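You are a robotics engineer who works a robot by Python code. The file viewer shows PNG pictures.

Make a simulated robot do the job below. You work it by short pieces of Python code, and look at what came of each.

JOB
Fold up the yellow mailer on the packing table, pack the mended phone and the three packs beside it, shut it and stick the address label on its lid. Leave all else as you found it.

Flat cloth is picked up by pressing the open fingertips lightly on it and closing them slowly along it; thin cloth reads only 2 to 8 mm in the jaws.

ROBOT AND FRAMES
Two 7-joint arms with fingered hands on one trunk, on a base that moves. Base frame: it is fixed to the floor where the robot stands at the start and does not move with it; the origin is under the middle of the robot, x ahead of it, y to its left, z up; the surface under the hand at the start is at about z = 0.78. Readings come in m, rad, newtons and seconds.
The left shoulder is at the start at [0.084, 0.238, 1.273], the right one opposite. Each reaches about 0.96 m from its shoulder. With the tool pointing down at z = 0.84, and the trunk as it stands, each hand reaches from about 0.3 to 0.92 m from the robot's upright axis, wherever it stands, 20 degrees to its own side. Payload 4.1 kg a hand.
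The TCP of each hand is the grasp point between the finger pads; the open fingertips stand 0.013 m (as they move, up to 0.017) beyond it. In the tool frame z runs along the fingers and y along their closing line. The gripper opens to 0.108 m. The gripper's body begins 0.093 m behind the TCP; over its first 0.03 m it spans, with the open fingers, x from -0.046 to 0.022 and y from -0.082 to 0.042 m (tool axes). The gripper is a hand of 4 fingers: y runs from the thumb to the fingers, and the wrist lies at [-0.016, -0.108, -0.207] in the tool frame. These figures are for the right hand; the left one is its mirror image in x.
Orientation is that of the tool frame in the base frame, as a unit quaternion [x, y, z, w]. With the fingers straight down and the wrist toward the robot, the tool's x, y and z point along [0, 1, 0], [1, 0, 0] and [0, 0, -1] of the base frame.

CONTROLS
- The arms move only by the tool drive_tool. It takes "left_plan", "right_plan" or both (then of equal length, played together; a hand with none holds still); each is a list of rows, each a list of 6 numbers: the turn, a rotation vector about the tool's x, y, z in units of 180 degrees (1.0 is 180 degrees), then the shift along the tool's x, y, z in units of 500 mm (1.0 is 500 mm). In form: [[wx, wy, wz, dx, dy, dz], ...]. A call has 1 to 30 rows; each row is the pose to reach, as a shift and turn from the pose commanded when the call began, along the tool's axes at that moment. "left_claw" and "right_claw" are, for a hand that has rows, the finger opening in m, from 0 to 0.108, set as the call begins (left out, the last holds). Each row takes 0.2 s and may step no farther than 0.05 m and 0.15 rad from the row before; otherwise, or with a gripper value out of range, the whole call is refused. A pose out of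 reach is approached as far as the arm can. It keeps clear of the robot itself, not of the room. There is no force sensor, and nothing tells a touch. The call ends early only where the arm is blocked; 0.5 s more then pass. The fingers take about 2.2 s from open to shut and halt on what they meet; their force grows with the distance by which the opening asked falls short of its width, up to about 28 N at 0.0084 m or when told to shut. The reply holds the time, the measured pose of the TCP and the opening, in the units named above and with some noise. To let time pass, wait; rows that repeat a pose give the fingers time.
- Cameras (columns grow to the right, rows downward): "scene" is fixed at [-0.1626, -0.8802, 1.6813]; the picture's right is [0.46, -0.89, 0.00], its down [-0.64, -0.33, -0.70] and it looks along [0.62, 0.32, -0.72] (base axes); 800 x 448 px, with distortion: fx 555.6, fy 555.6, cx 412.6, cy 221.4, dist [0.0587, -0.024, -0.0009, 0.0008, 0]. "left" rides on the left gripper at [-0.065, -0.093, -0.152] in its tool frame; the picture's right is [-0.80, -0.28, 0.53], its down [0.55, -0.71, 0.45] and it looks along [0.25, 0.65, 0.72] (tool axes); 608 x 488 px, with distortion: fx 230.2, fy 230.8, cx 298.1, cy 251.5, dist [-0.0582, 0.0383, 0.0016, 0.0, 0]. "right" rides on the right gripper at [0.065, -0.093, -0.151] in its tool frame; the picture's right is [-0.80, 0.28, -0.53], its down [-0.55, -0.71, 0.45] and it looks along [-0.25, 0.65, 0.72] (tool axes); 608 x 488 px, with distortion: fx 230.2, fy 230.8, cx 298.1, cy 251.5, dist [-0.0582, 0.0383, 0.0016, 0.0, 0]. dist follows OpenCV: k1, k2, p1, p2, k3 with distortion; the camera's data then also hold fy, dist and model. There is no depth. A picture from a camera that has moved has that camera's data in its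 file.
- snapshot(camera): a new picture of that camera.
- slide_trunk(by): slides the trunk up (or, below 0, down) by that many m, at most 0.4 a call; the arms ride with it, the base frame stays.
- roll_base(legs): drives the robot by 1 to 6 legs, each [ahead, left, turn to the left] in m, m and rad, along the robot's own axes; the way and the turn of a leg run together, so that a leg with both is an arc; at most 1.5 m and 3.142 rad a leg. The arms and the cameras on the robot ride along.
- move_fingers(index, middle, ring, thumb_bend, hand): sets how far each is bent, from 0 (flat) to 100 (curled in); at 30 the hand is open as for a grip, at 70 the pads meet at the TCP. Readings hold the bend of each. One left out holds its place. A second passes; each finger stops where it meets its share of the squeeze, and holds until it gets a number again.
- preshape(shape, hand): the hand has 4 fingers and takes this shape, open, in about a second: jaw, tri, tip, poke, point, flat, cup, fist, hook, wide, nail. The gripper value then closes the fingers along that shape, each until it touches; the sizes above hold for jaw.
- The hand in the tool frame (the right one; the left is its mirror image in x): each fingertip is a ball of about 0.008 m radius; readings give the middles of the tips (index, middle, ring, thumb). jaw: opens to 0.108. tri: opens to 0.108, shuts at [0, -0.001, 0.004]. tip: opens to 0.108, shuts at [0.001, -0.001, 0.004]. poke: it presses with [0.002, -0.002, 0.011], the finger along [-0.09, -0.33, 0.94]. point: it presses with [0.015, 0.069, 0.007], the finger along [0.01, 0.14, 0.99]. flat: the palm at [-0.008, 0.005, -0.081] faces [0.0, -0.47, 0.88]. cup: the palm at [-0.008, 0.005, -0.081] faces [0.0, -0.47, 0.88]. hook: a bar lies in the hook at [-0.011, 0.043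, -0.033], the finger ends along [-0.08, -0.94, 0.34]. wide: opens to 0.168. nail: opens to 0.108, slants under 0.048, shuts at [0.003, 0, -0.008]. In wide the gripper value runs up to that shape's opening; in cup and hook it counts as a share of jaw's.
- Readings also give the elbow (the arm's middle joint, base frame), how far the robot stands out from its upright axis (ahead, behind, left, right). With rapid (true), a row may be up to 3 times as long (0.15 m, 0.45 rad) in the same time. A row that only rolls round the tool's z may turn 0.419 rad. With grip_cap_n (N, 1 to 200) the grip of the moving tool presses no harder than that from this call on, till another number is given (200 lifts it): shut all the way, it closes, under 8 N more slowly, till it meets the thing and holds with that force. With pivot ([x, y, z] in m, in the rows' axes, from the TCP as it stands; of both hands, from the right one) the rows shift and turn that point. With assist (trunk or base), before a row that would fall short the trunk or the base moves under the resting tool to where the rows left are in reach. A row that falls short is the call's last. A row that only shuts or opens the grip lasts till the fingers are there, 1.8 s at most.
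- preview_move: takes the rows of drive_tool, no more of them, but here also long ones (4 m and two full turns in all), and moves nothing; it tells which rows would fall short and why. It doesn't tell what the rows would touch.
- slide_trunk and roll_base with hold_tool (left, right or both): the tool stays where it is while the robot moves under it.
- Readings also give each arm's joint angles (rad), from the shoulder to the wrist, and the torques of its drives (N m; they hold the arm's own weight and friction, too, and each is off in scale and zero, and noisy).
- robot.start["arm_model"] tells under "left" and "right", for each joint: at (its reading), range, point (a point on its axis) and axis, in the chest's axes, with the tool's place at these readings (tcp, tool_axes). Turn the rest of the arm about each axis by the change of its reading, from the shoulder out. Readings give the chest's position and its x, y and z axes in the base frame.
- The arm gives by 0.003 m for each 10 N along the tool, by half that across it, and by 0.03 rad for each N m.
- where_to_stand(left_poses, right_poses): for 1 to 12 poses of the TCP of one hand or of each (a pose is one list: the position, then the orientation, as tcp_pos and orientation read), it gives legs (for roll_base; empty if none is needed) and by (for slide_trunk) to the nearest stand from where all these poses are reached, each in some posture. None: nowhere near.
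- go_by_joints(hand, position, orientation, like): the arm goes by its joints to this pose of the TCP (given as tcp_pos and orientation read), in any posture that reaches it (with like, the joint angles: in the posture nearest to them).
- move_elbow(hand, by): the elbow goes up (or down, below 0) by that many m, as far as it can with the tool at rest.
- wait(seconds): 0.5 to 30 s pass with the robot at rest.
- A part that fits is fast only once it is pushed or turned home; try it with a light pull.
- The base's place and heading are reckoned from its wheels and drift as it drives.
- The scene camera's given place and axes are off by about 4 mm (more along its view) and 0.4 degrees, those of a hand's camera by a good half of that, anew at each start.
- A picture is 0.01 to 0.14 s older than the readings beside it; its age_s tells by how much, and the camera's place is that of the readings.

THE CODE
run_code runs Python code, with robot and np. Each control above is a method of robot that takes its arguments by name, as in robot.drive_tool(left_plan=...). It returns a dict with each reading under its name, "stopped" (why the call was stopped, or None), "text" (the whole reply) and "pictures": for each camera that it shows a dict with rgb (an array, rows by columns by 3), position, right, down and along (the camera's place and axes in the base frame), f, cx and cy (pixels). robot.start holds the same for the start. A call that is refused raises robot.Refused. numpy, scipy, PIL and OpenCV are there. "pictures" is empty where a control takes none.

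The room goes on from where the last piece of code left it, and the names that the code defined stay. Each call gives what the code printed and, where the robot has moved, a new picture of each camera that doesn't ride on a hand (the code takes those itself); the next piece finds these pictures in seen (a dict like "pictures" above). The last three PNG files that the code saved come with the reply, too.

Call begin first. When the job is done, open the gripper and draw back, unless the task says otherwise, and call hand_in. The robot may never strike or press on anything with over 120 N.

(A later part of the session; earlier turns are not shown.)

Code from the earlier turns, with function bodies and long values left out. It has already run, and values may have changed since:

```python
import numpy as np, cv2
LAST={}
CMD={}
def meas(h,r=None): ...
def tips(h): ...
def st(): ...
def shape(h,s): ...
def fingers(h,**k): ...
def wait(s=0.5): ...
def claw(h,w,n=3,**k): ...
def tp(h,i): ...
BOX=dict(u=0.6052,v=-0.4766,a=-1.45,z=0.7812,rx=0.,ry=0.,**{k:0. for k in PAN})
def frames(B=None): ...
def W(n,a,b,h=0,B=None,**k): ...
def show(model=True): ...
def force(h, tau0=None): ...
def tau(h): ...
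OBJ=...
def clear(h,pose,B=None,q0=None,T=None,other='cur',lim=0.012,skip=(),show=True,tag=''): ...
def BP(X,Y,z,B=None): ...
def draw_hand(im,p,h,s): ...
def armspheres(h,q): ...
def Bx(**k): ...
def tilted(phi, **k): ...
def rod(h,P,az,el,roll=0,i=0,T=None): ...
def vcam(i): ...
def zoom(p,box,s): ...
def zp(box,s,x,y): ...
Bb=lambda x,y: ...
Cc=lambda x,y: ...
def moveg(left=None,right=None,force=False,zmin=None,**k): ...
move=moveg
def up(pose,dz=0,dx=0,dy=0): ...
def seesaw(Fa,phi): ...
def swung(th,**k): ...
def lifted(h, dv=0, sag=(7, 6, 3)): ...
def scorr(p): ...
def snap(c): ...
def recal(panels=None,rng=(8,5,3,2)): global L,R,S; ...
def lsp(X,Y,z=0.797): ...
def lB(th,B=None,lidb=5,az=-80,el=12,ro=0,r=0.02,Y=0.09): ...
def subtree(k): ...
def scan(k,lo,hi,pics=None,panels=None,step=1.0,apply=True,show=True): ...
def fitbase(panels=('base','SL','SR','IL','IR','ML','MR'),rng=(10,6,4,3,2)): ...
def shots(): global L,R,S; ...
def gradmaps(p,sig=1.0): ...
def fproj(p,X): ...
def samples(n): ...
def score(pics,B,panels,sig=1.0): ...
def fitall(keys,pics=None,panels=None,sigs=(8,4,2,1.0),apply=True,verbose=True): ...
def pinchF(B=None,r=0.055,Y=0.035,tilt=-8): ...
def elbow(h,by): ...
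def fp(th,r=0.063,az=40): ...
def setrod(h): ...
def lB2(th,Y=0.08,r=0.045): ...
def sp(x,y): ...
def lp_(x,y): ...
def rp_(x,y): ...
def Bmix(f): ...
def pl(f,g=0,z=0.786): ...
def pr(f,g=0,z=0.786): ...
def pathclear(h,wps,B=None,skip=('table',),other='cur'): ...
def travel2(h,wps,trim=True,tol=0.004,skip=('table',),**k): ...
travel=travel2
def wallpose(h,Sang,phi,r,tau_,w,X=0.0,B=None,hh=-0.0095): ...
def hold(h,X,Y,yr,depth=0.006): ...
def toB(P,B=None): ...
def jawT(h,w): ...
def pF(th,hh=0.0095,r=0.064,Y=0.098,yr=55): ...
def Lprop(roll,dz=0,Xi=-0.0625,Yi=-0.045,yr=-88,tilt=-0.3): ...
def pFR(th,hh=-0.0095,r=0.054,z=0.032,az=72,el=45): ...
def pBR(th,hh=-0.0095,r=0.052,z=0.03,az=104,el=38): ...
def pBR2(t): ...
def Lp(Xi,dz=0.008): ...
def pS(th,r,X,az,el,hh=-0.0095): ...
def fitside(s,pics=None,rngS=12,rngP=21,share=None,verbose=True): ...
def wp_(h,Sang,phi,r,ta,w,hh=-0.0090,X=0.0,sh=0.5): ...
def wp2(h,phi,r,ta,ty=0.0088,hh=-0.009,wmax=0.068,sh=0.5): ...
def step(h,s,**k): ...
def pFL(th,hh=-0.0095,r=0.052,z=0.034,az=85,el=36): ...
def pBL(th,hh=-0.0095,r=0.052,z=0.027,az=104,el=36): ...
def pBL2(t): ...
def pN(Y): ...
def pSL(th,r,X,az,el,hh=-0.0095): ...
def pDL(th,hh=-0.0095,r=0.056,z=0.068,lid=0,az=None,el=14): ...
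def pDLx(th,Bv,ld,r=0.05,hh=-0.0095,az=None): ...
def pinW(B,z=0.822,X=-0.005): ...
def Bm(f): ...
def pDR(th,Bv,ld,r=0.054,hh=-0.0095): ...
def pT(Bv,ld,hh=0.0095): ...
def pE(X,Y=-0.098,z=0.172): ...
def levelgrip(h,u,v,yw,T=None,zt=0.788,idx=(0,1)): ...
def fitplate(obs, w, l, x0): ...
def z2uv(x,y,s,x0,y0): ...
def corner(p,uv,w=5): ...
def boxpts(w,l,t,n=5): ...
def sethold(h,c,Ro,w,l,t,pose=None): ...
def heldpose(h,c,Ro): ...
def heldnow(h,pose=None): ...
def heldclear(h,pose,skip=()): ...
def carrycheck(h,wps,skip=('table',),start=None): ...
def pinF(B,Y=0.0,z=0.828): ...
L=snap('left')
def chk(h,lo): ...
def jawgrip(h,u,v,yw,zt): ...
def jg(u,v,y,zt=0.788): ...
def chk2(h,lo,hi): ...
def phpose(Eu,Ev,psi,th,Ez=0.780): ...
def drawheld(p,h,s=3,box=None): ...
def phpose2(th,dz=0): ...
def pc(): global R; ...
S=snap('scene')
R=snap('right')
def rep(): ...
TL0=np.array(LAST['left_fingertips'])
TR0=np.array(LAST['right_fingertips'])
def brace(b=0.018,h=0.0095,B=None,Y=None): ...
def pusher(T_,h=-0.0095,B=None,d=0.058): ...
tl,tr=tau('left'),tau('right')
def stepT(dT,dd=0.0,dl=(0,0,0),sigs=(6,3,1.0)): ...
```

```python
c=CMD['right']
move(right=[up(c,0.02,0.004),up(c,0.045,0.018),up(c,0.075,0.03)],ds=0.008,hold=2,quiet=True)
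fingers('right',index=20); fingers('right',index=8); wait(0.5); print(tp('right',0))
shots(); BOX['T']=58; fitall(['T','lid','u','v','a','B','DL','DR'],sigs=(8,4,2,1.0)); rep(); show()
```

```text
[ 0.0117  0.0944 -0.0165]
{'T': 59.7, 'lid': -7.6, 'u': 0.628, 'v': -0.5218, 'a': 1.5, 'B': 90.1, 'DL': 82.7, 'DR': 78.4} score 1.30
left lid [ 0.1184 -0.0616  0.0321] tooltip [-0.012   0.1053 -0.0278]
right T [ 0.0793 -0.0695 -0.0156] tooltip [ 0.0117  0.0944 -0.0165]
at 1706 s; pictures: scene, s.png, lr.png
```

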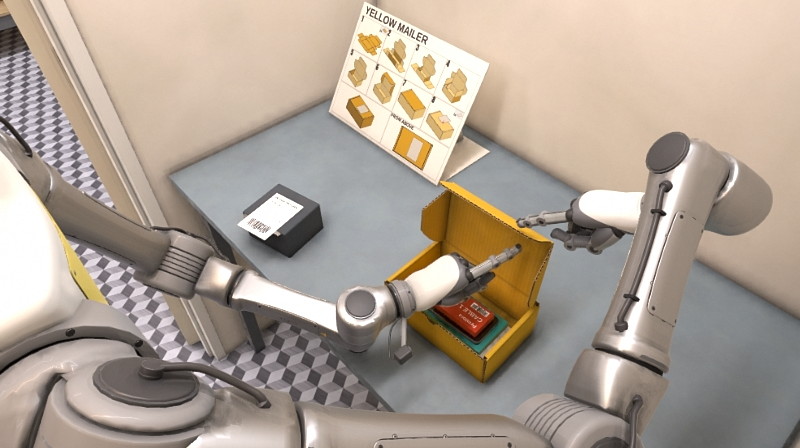

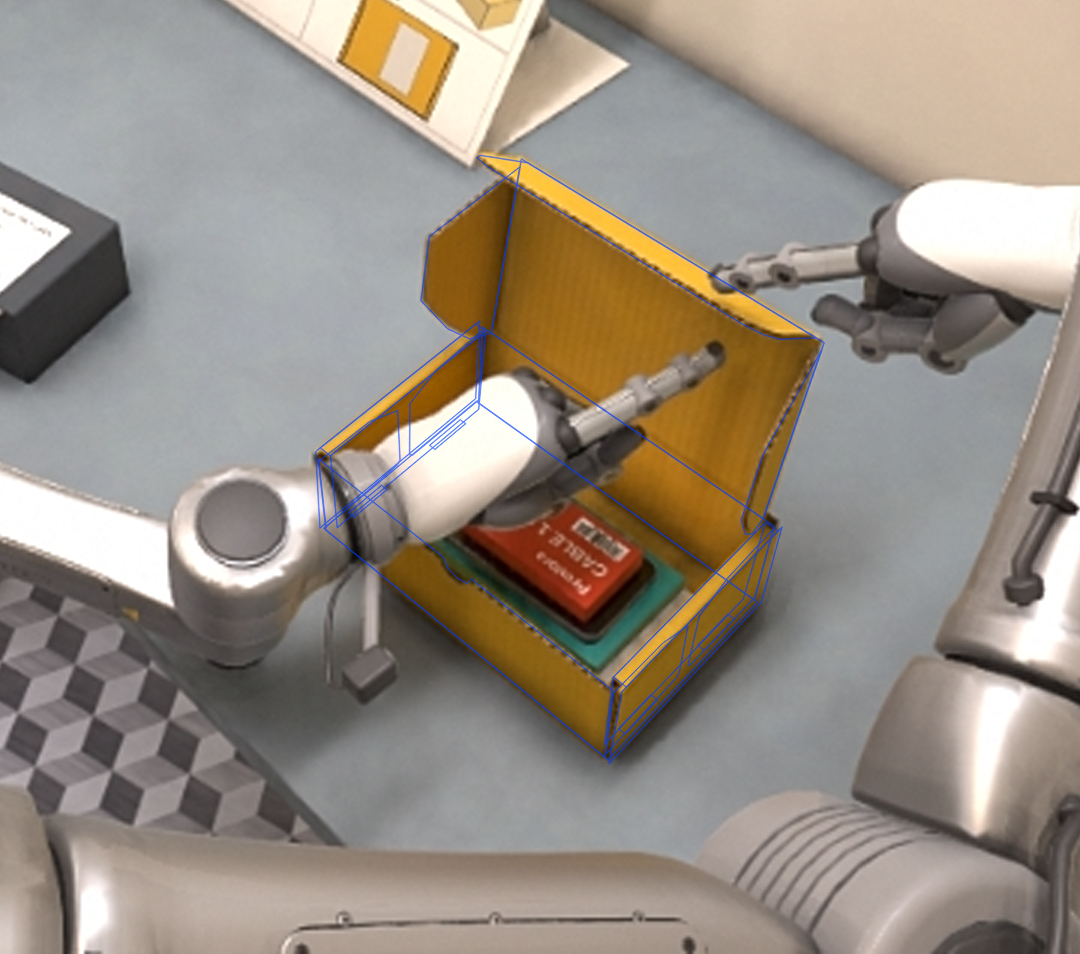

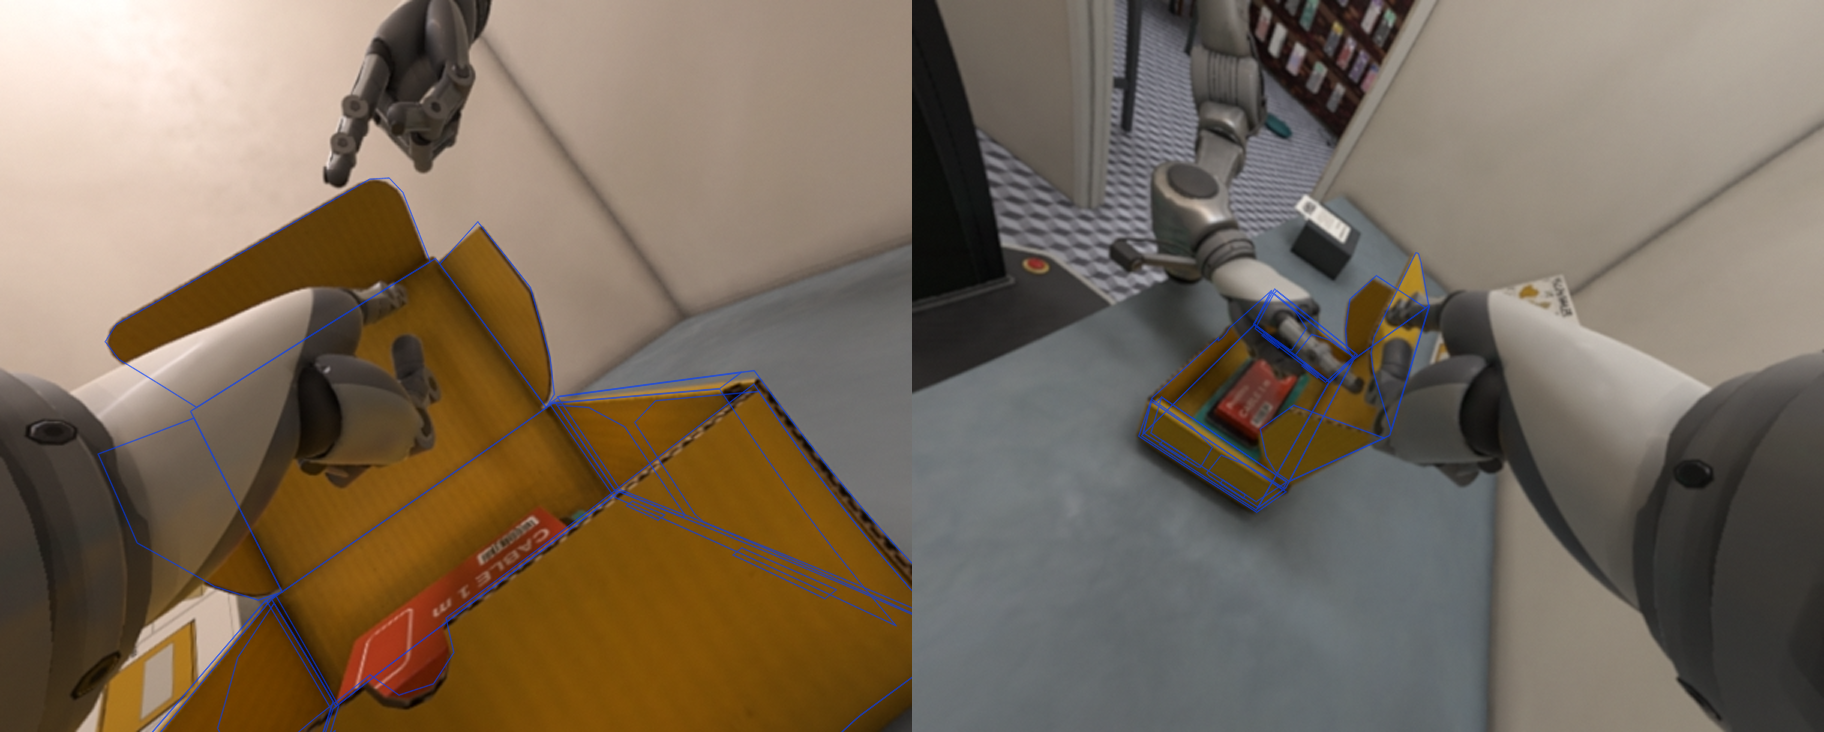

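```python
OBJ['stack']=(tuple(BP(0.002,0,0.804)),(0.046,0.088,0.022),BOX['a']); a=BOX['a']
def dustp(s,ang,h=-0.0095,B=None,out=0.052,pos=0.088,az=62,el=20):
    B=dict(B or BOX); B['D'+s]=ang; hh='left' if s=='L' else 'right'
    return rod(hh,W('D'+s,out,-pos if s=='L' else pos,h,B=B),BOX['a']+(-az if s=='L' else az),el,0,T=TL0 if s=='L' else TR0)
wl=[rod('left',[0.61,-0.55,0.99],-20,5,0,T=TL0),rod('left',[0.60,-0.40,1.02],-35,20,0,T=TL0),rod('left',[0.64,-0.35,0.98],-60,20,0,T=TL0),dustp('L',83,-0.025)]
wr=[rod('right',[0.66,-0.70,1.06],80,35,0,T=TR0),rod('right',[0.66,-0.69,0.97],63,20,0,T=TR0),dustp('R',78,-0.025)]
carrycheck('left',wl); carrycheck('right',wr)
for s,h in (('L','left'),('R','right')):
    for ang in (90,110,130): clear(h,dustp(s,ang),B=Bx(**{'D'+s:ang}),lim=0.03,other=None)
```

```text
0 [ 0.562 -0.521  0.911] hand 31 ('lid', 'indexD') held 9000 () marg 0.51 ikerr 0.000 elbV -0.17..-0.14
1 [ 0.546 -0.349  0.958] hand 50 ('T', 'indexD') held 9000 () marg 0.26 ikerr 0.000 elbV -0.13..0.08
2 [ 0.613 -0.281  0.918] hand 39 ('DL', 'indexD') held 9000 () marg 0.29 ikerr 0.000 elbV 0.09..0.13
3 [ 0.635 -0.313  0.891] hand 13 ('DL', 'indexD') held 9000 () marg 0.69 ikerr 0.000 elbV 0.10..0.12
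0 [ 0.656 -0.787  1.018] hand 5 ('T', 'indexD') held 9000 () marg 0.25 ikerr 0.000 elbV -0.91..-0.85
1 [ 0.637 -0.759  0.907] hand 38 ('DR', 'indexD') held 9000 () marg 0.39 ikerr 0.000 elbV -0.91..-0.88
2 [ 0.65  -0.733  0.89 ] hand 16 ('DR', 'indexD') held 9000 () marg 0.71 ikerr 0.000 elbV -0.87..-0.86
 left ik 0.000 marg 0.88 elb [0.32 0.08 1.09] | DL-indexD -2
 left ik 0.000 marg 0.88 elb [0.33 0.07 1.09] | DL-indexD -1
 left ik 0.000 marg 0.90 elb [0.34 0.06 1.09] | DL-indexD -1
 right ik 0.000 marg 0.79 elb [ 0.22 -0.86  0.99] | DR-indexD 0
 right ik 0.000 marg 0.81 elb [ 0.22 -0.85  0.98] | DR-indexD 0
 right ik 0.000 marg 0.83 elb [ 0.23 -0.85  0.98] | DR-indexD 0
at 1706 s; pictures: none, as the robot has not moved
```

```python
move(right=up(CMD['right'],0.015),quiet=True)
move(left=up(CMD['left'],0,-0.04,0.01),ds=0.015,quiet=True)
fingers('left',index=20); fingers('left',index=8); wait(0.5); print(tp('left',0)); TL0=np.array(LAST['left_fingertips']); TR0=np.array(LAST['right_fingertips'])
wl[-1]=dustp('L',83,-0.025); wr[-1]=dustp('R',78,-0.025)
travel('left',wl); travel('right',wr); st()
shots(); fitall(['T','lid','u','v','a','B','DL','DR'],sigs=(4,2,1.0)); show()
```

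```text
[-0.0104  0.094  -0.0163]
left [ 0.6352 -0.3149  0.89  ] z [ 0.26 -0.45 -0.86] y [ 0.42 -0.75  0.52] open 0.0448 q [ 0.36  0.69 -0.58  1.89  1.23 -0.61 -0.48] elb [0.25 0.05 1.01]
right [ 0.6485 -0.7348  0.8897] z [ 0.24  0.46 -0.86] y [0.39 0.76 0.52] open 0.0452 q [ 0.31  0.63  0.04  1.52  1.66 -1.24 -1.12] elb [ 0.23 -0.87  1.  ]
base [ 0.015 -0.411 -1.21 ] chestz 1.2837 t 1731.0
{'T': 60.3, 'lid': -7.1, 'u': 0.6276, 'v': -0.5222, 'a': 1.7, 'B': 89.5, 'DL': 84.1, 'DR': 78.6} score 1.75
at 1731 s; pictures: scene, s.png, lr.png
```

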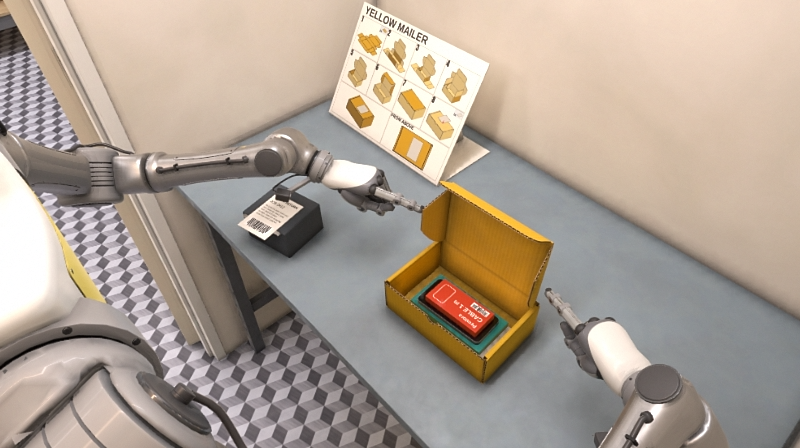

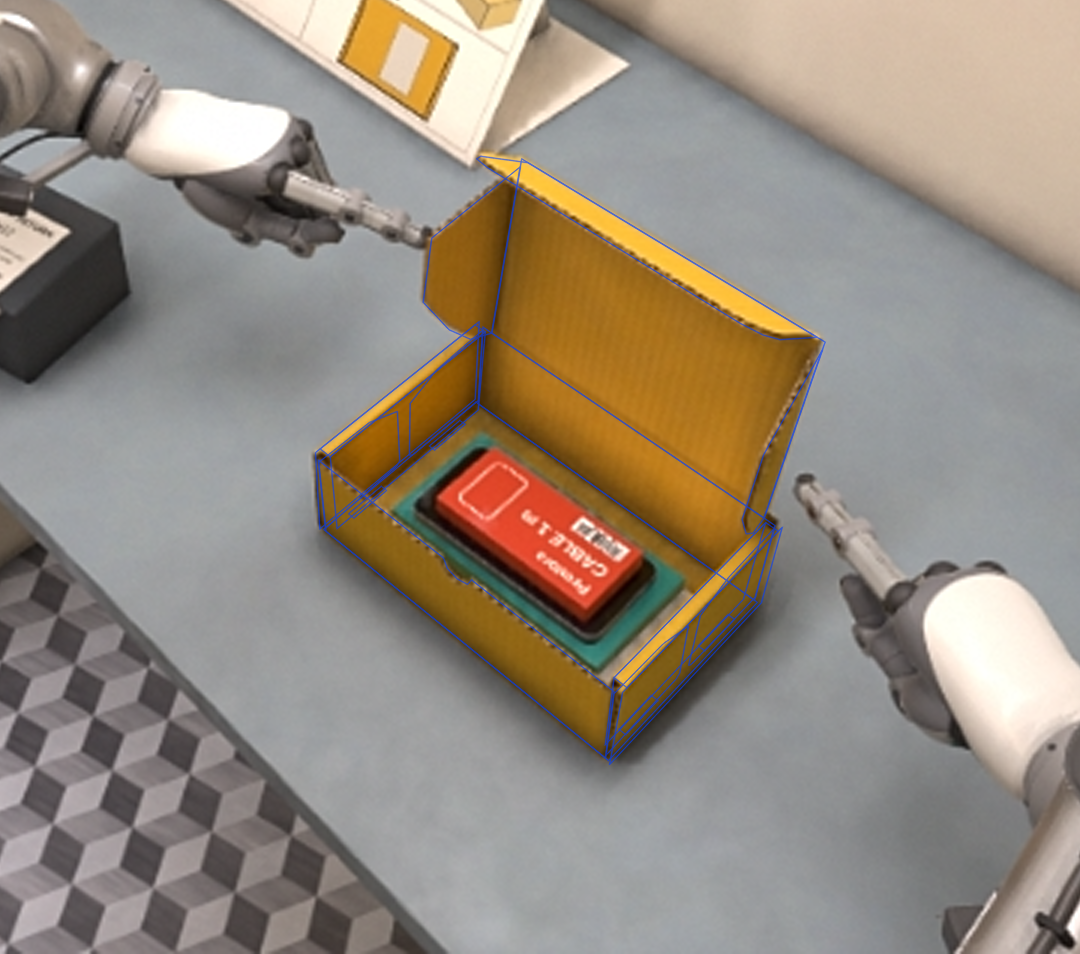

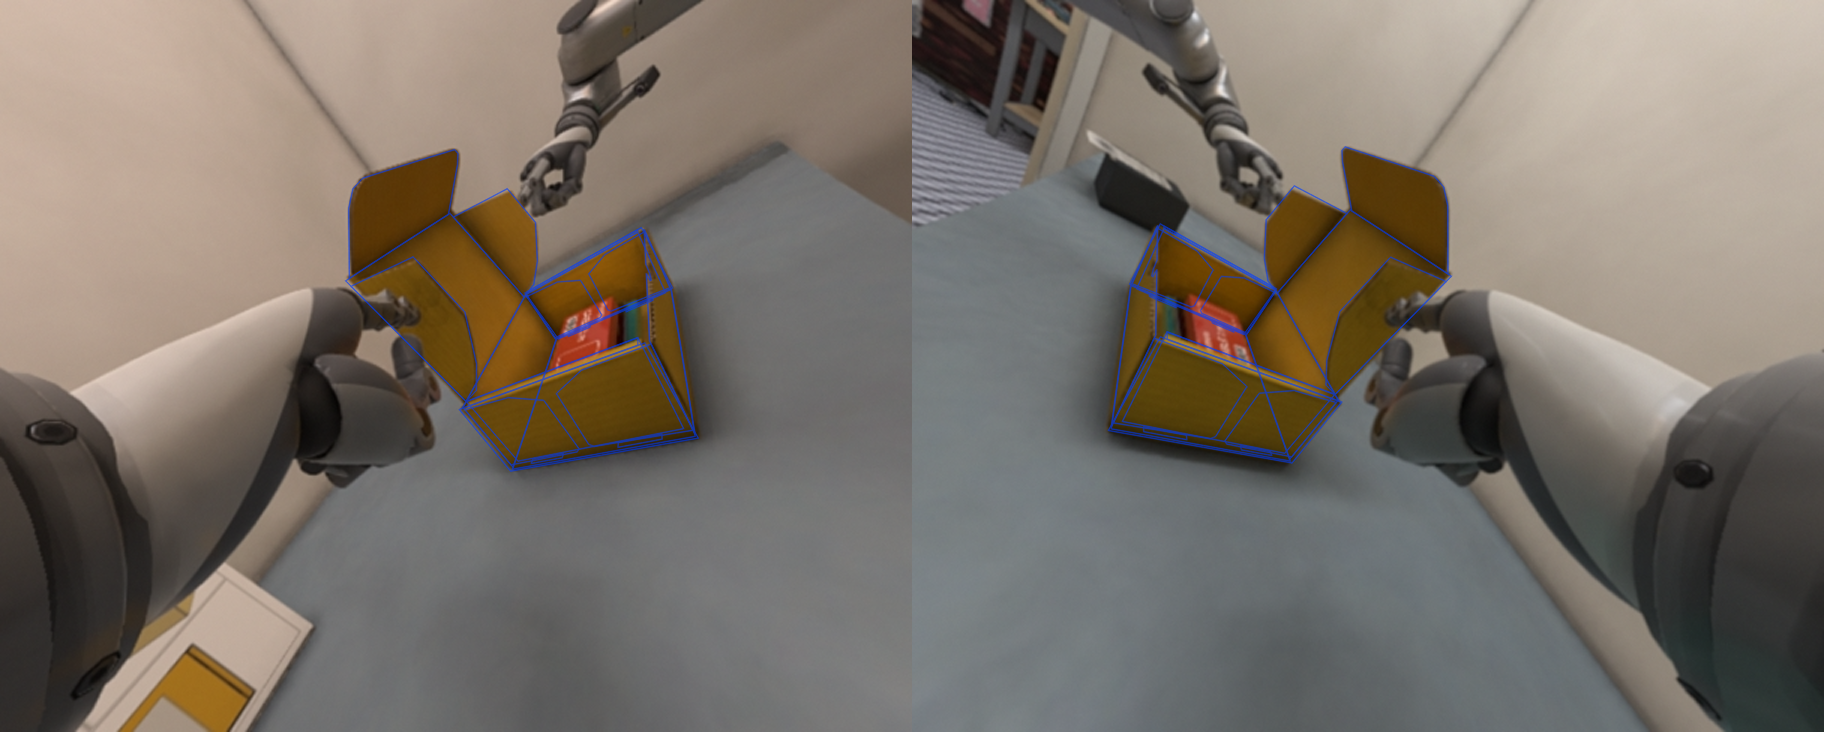

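```python
B0=dict(BOX); tl,tr=tau('left'),tau('right')
def dp(s,ang,h=-0.0095): return dustp(s,ang,h,B=B0,out=0.057-0.0095*np.radians(ang-80))
move(left=dp('L',84,-0.011),right=dp('R',78.5,-0.011),ds=0.006,quiet=True)
fs=np.linspace(0,1,5)[1:]
move(left=[dp('L',84+f*34) for f in fs],right=[dp('R',78.5+f*36) for f in fs],ds=0.005,hold=2,quiet=True)
print(np.round(force('left',tl),1),np.round(force('right',tr),1))
def repD():
    Fr=frames()
    for h,n in (('left','DL'),('right','DR')):
        R_,t_=Fr[n]; print(h,n,np.round((tips(h)[0]-t_)@R_,4),'tooltip',np.round(tp(h,0),4))
shots(); BOX.update(DL=112,DR=108); fitall(['DL','DR','lid','T','u','v','a','B'],sigs=(8,4,2,1.0)); repD(); show()
```

```text
[-1.5  3.   0.1] [-0.6 -1.   1. ]
{'DL': 116.7, 'DR': 107.3, 'lid': -11.0, 'T': 60.4, 'u': 0.6272, 'v': -0.5222, 'a': 1.8, 'B': 89.0} score 1.65
left DL [ 0.0611 -0.0838 -0.012 ] tooltip [-0.011   0.0959 -0.018 ]
right DR [ 0.0631  0.0765 -0.0081] tooltip [ 0.0153  0.0905 -0.0123]
at 1735 s; pictures: scene, s.png, lr.png
```

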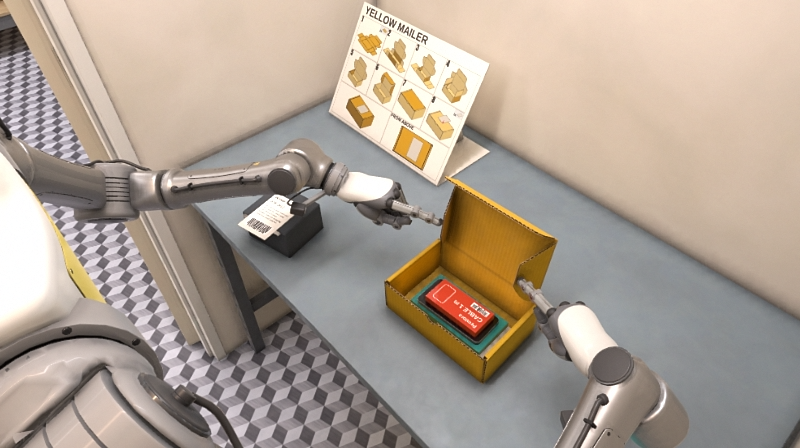

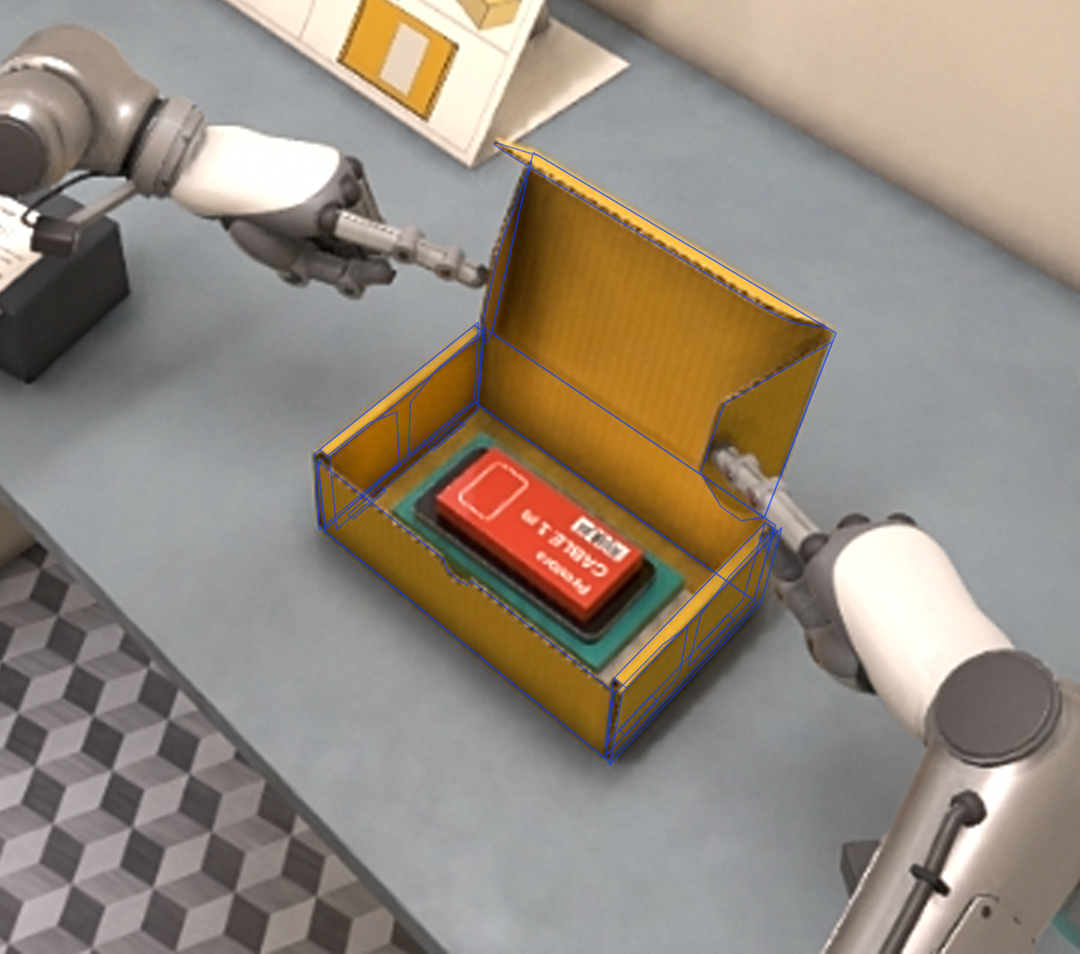

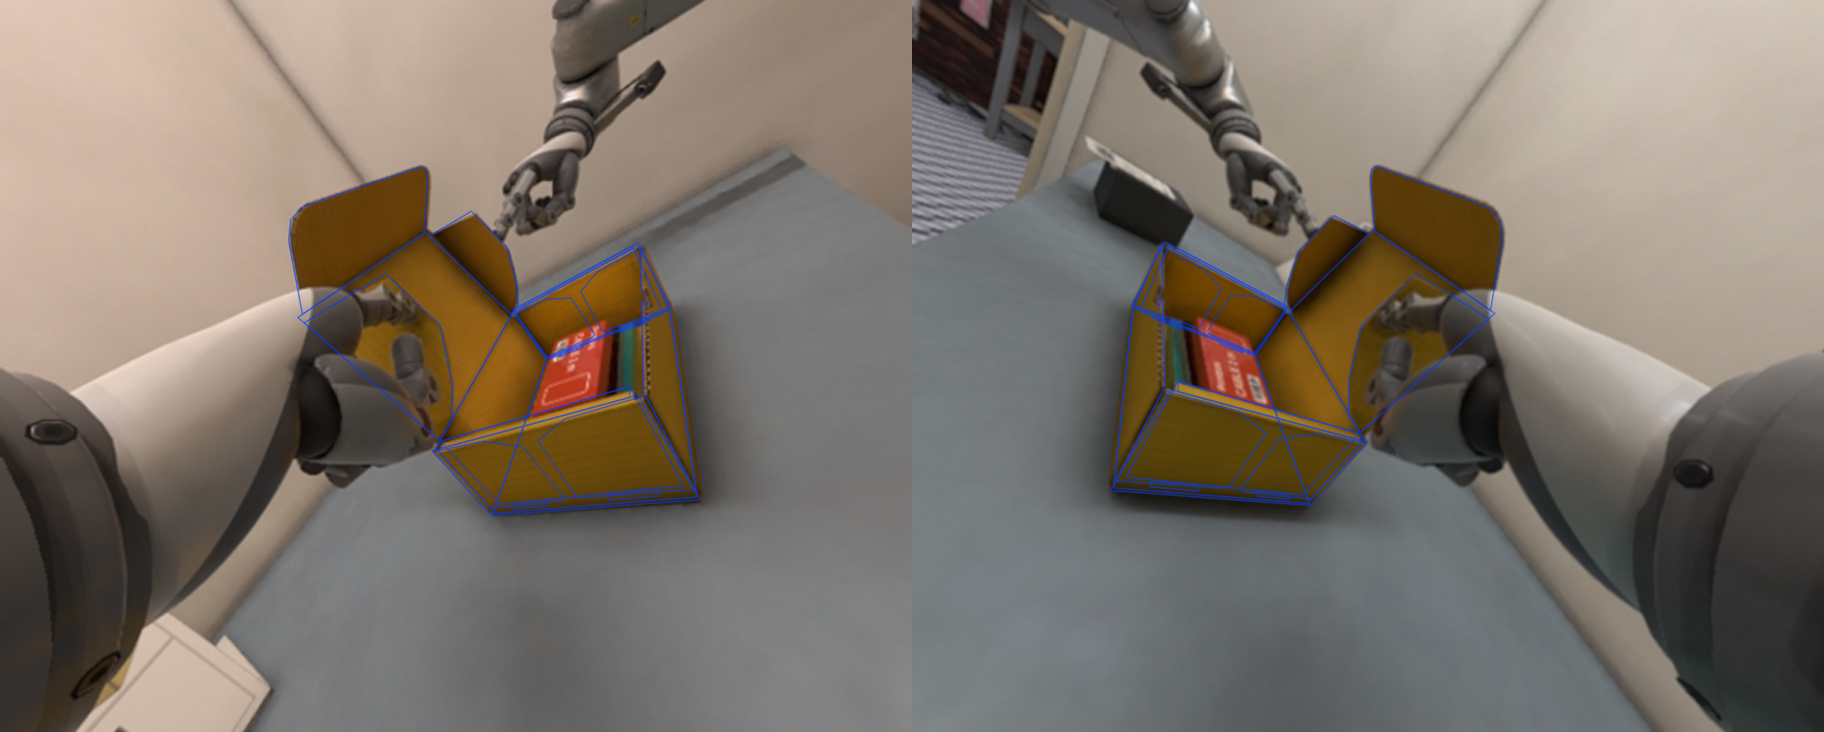

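```python
def stepD(dL,dR,do=-0.004):
    B=dict(BOX); wp={}
    for s,h,dA in (('L','left',dL),('R','right',dR)):
        R_,t_=frames(B)['D'+s]; o=((tips(h)[0]-t_)@R_)[0]; A=B['D'+s]; p0=dustp(s,A,B=B,out=o)[0]; c=CMD[h]
        wp[h]=[(c[0]+dustp(s,A+dA*f,B=B,out=o+do*f)[0]-p0,c[1]) for f in (0.33,0.67,1)]
    move(**wp,ds=0.005,hold=2,quiet=True)
    shots(); BOX['DL']+=0.8*dL; BOX['DR']+=0.8*dR; fitall(['DL','DR','lid','T','u','v','a','B'],sigs=(6,3,1.0)); repD()
stepD(8,16,-0.005); show()
```

```text
{'DL': 120.6, 'DR': 120.6, 'lid': -14.9, 'T': 58.7, 'u': 0.6291, 'v': -0.5224, 'a': 2.0, 'B': 89.2} score 1.70
left DL [ 0.0631 -0.0861 -0.0099] tooltip [-0.0113  0.1    -0.0221]
right DR [ 0.0624  0.0755 -0.0074] tooltip [ 0.0121  0.0921 -0.0128]
at 1737 s; pictures: scene, s.png, lr.png
```

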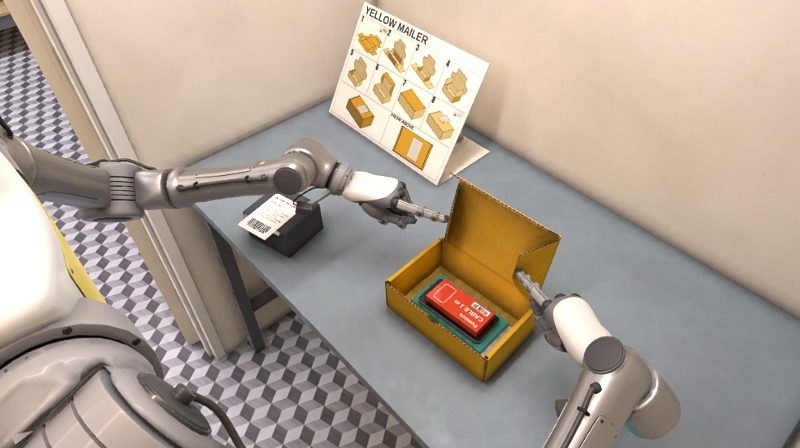

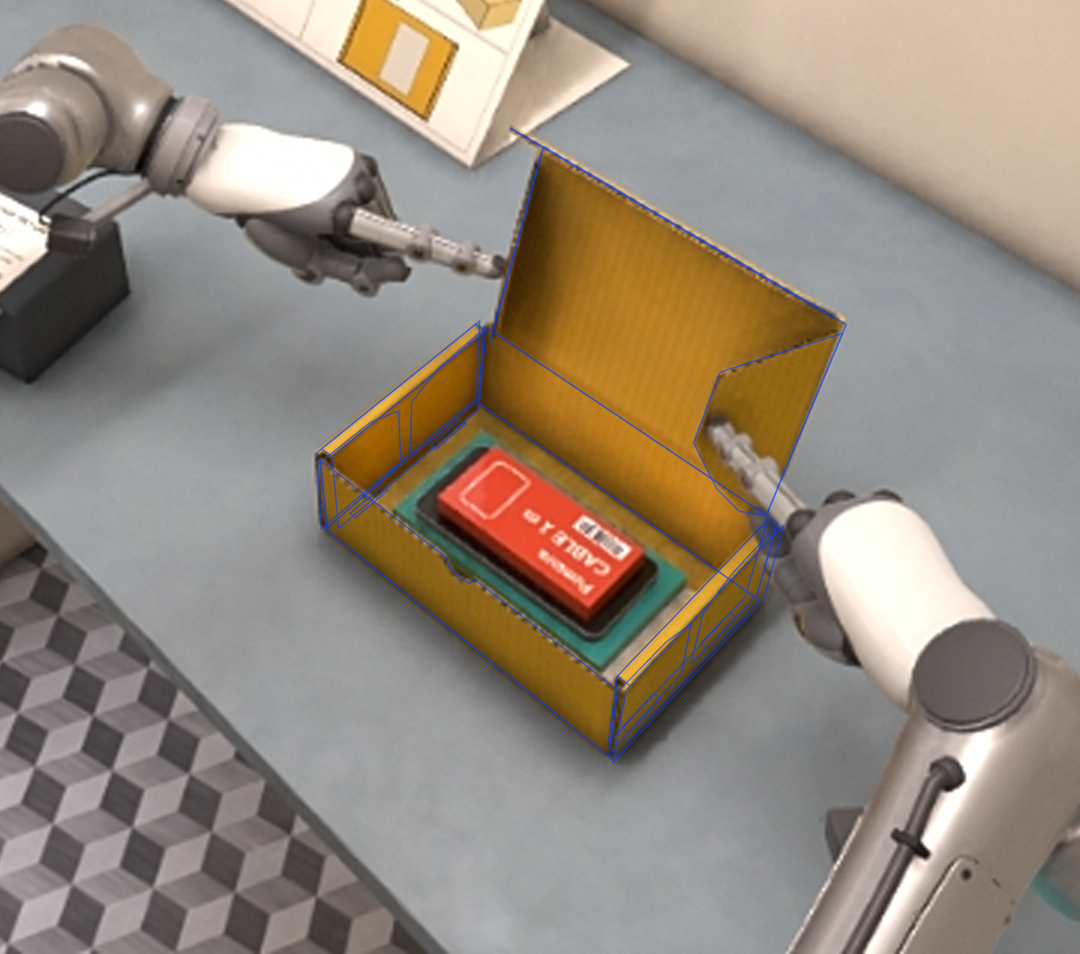

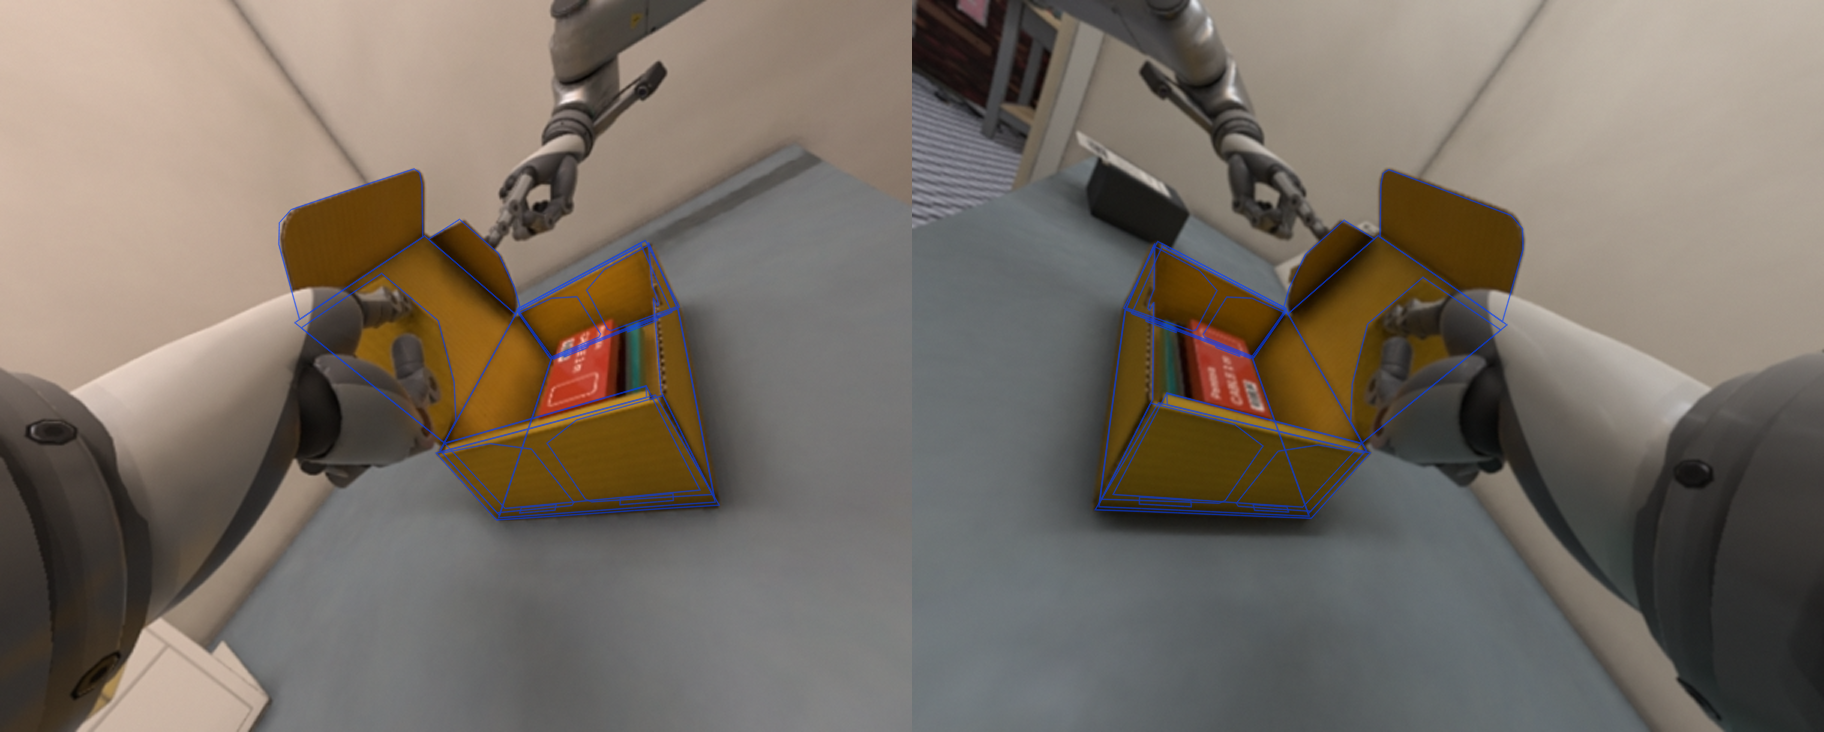

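```python
stepD(5,5,0.0)
move(left=[dp('L',105),dp('L',84,-0.02)],right=[dp('R',105),dp('R',80,-0.02)],ds=0.007,hold=2,quiet=True)
shots(); BOX.update(DL=90,DR=90,lid=-10); fitall(['DL','DR','lid','T','u','v','a','B'],sigs=(8,4,2,1.0)); repD(); show()
```

```text
{'DL': 124.6, 'DR': 124.8, 'lid': -15.0, 'T': 59.4, 'u': 0.6302, 'v': -0.5228, 'a': 2.8, 'B': 88.8} score 1.68
left DL [ 0.0638 -0.0889 -0.0096] tooltip [-0.0108  0.1012 -0.0223]
right DR [ 0.072   0.0786 -0.0067] tooltip [ 0.0161  0.0977 -0.0182]
{'DL': 94.7, 'DR': 74.4, 'lid': -11.7, 'T': 60.7, 'u': 0.6371, 'v': -0.5257, 'a': 5.2, 'B': 90.0} score 1.72
left DL [ 0.0636 -0.0951 -0.03  ] tooltip [-0.0139  0.1028 -0.0254]
right DR [ 0.0805  0.0821 -0.0053] tooltip [ 0.0116  0.097  -0.0176]
at 1741 s; pictures: scene, s.png, lr.png
```

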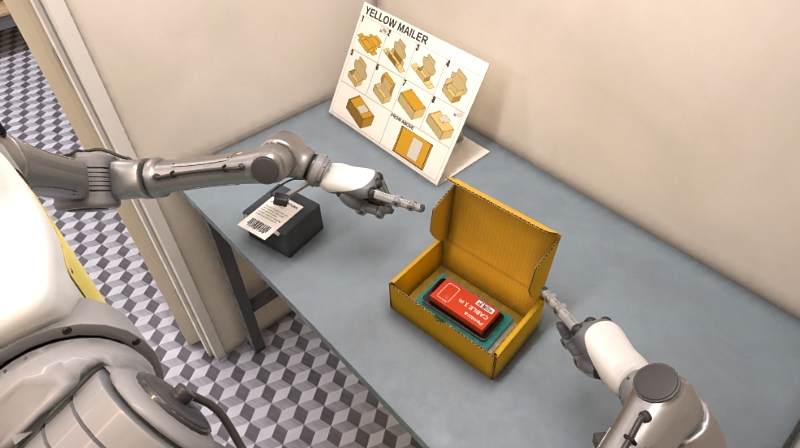

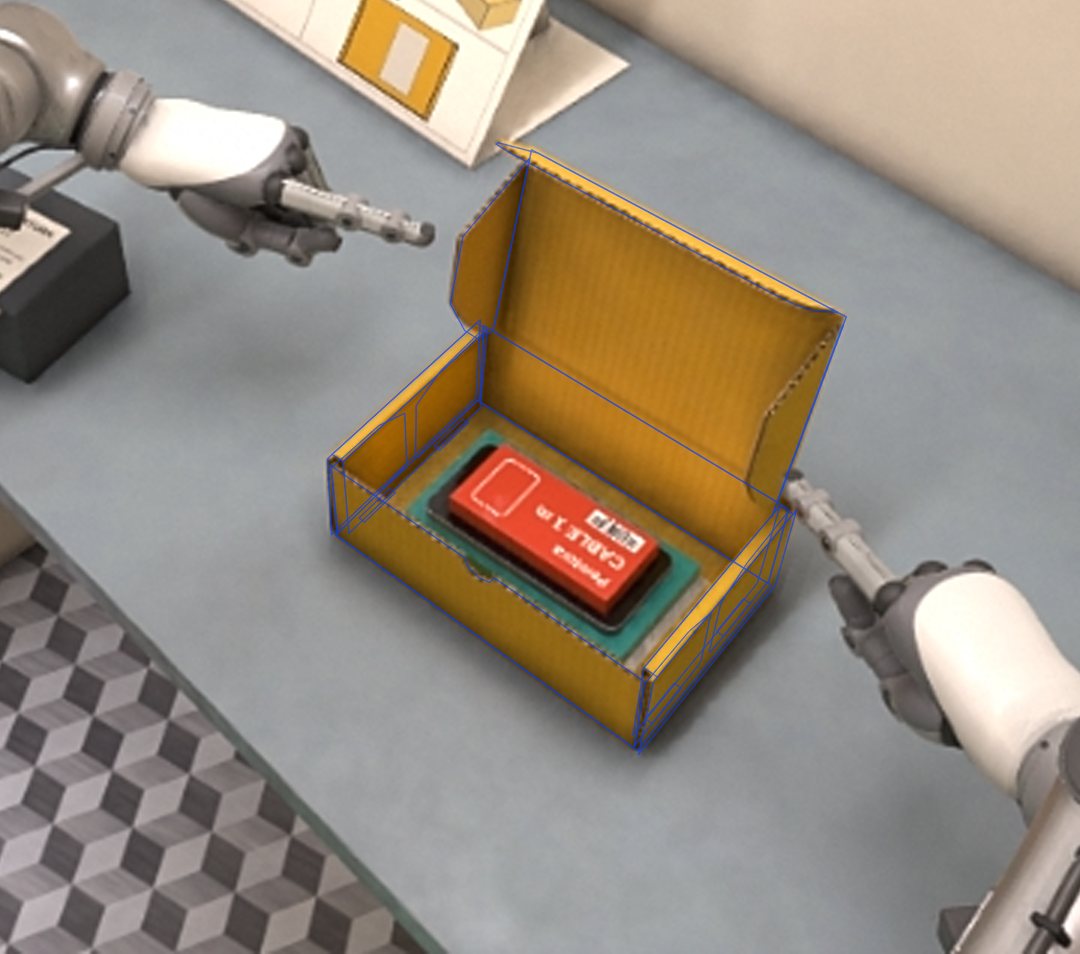

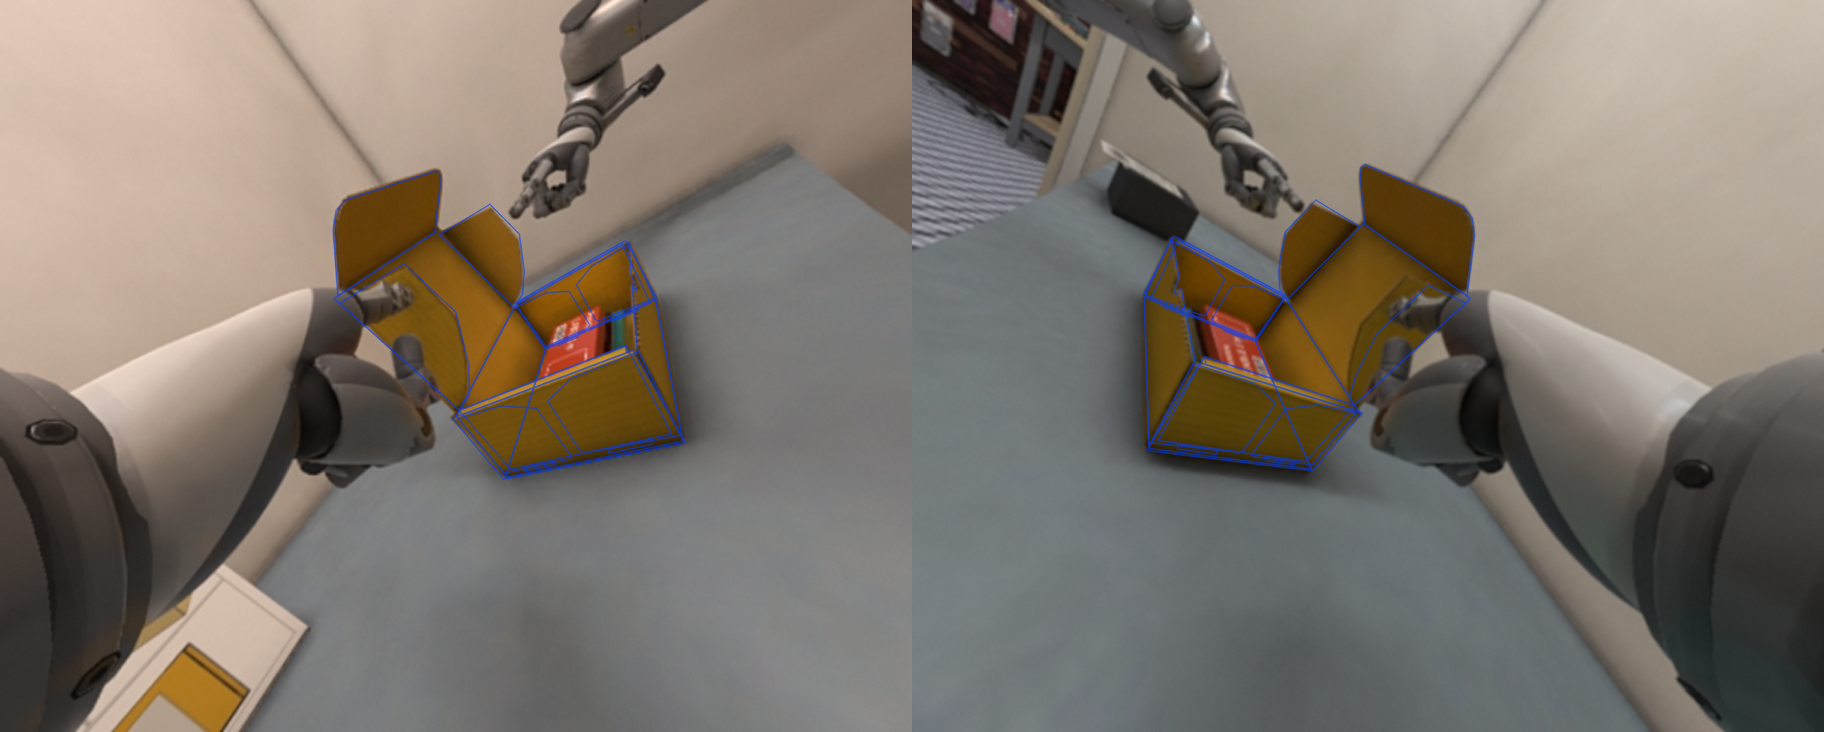

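```python
scan('DR',80,110,pics=[S,L]); scan('DL',80,110,pics=[S,R]); fitall(['DL','DR','lid','T','u','v','a','B','F'],sigs=(1.0,)); a=BOX['a']
move(left=up(CMD['left'],0.03,-0.03,0.05),right=up(CMD['right'],0.03,-0.03,-0.03),quiet=True)
shape('left','wide'); wait(0.5); print(np.array(LAST['left_fingertips']),LAST['left_opening'])
TW_=np.array(LAST['left_fingertips'])
claw('left',0.150,6); print(np.array(LAST['left_fingertips']),LAST['left_opening']); TW2=np.array(LAST['left_fingertips'])
claw('left',0.168,6); print(np.array(LAST['left_fingertips']),LAST['left_opening'])
shots(); show(False)
```

```text
DR 91.25 score 1.63 median 1.36
DL 94.5 score 1.96 median 1.07
{'DL': 94.4, 'DR': 91.4, 'lid': -11.3, 'T': 60.5, 'u': 0.637, 'v': -0.5259, 'a': 4.9, 'B': 89.9, 'F': 88.5} score 1.74
[[-0.009   0.091  -0.0194]
 [ 0.01    0.0921 -0.0199]
 [ 0.0277  0.0921 -0.0235]
 [ 0.0098 -0.0906 -0.0169]] 0.1679
[[-0.009   0.0818 -0.0111]
 [ 0.0095  0.0832 -0.0104]
 [ 0.0281  0.0833 -0.0139]
 [ 0.0103 -0.0825 -0.0113]] 0.1504
[[-0.0089  0.0909 -0.0188]
 [ 0.0101  0.0917 -0.0194]
 [ 0.0276  0.0926 -0.0229]
 [ 0.01   -0.0899 -0.0163]] 0.1678
at 1748 s; pictures: scene, s.png, lr.png
```

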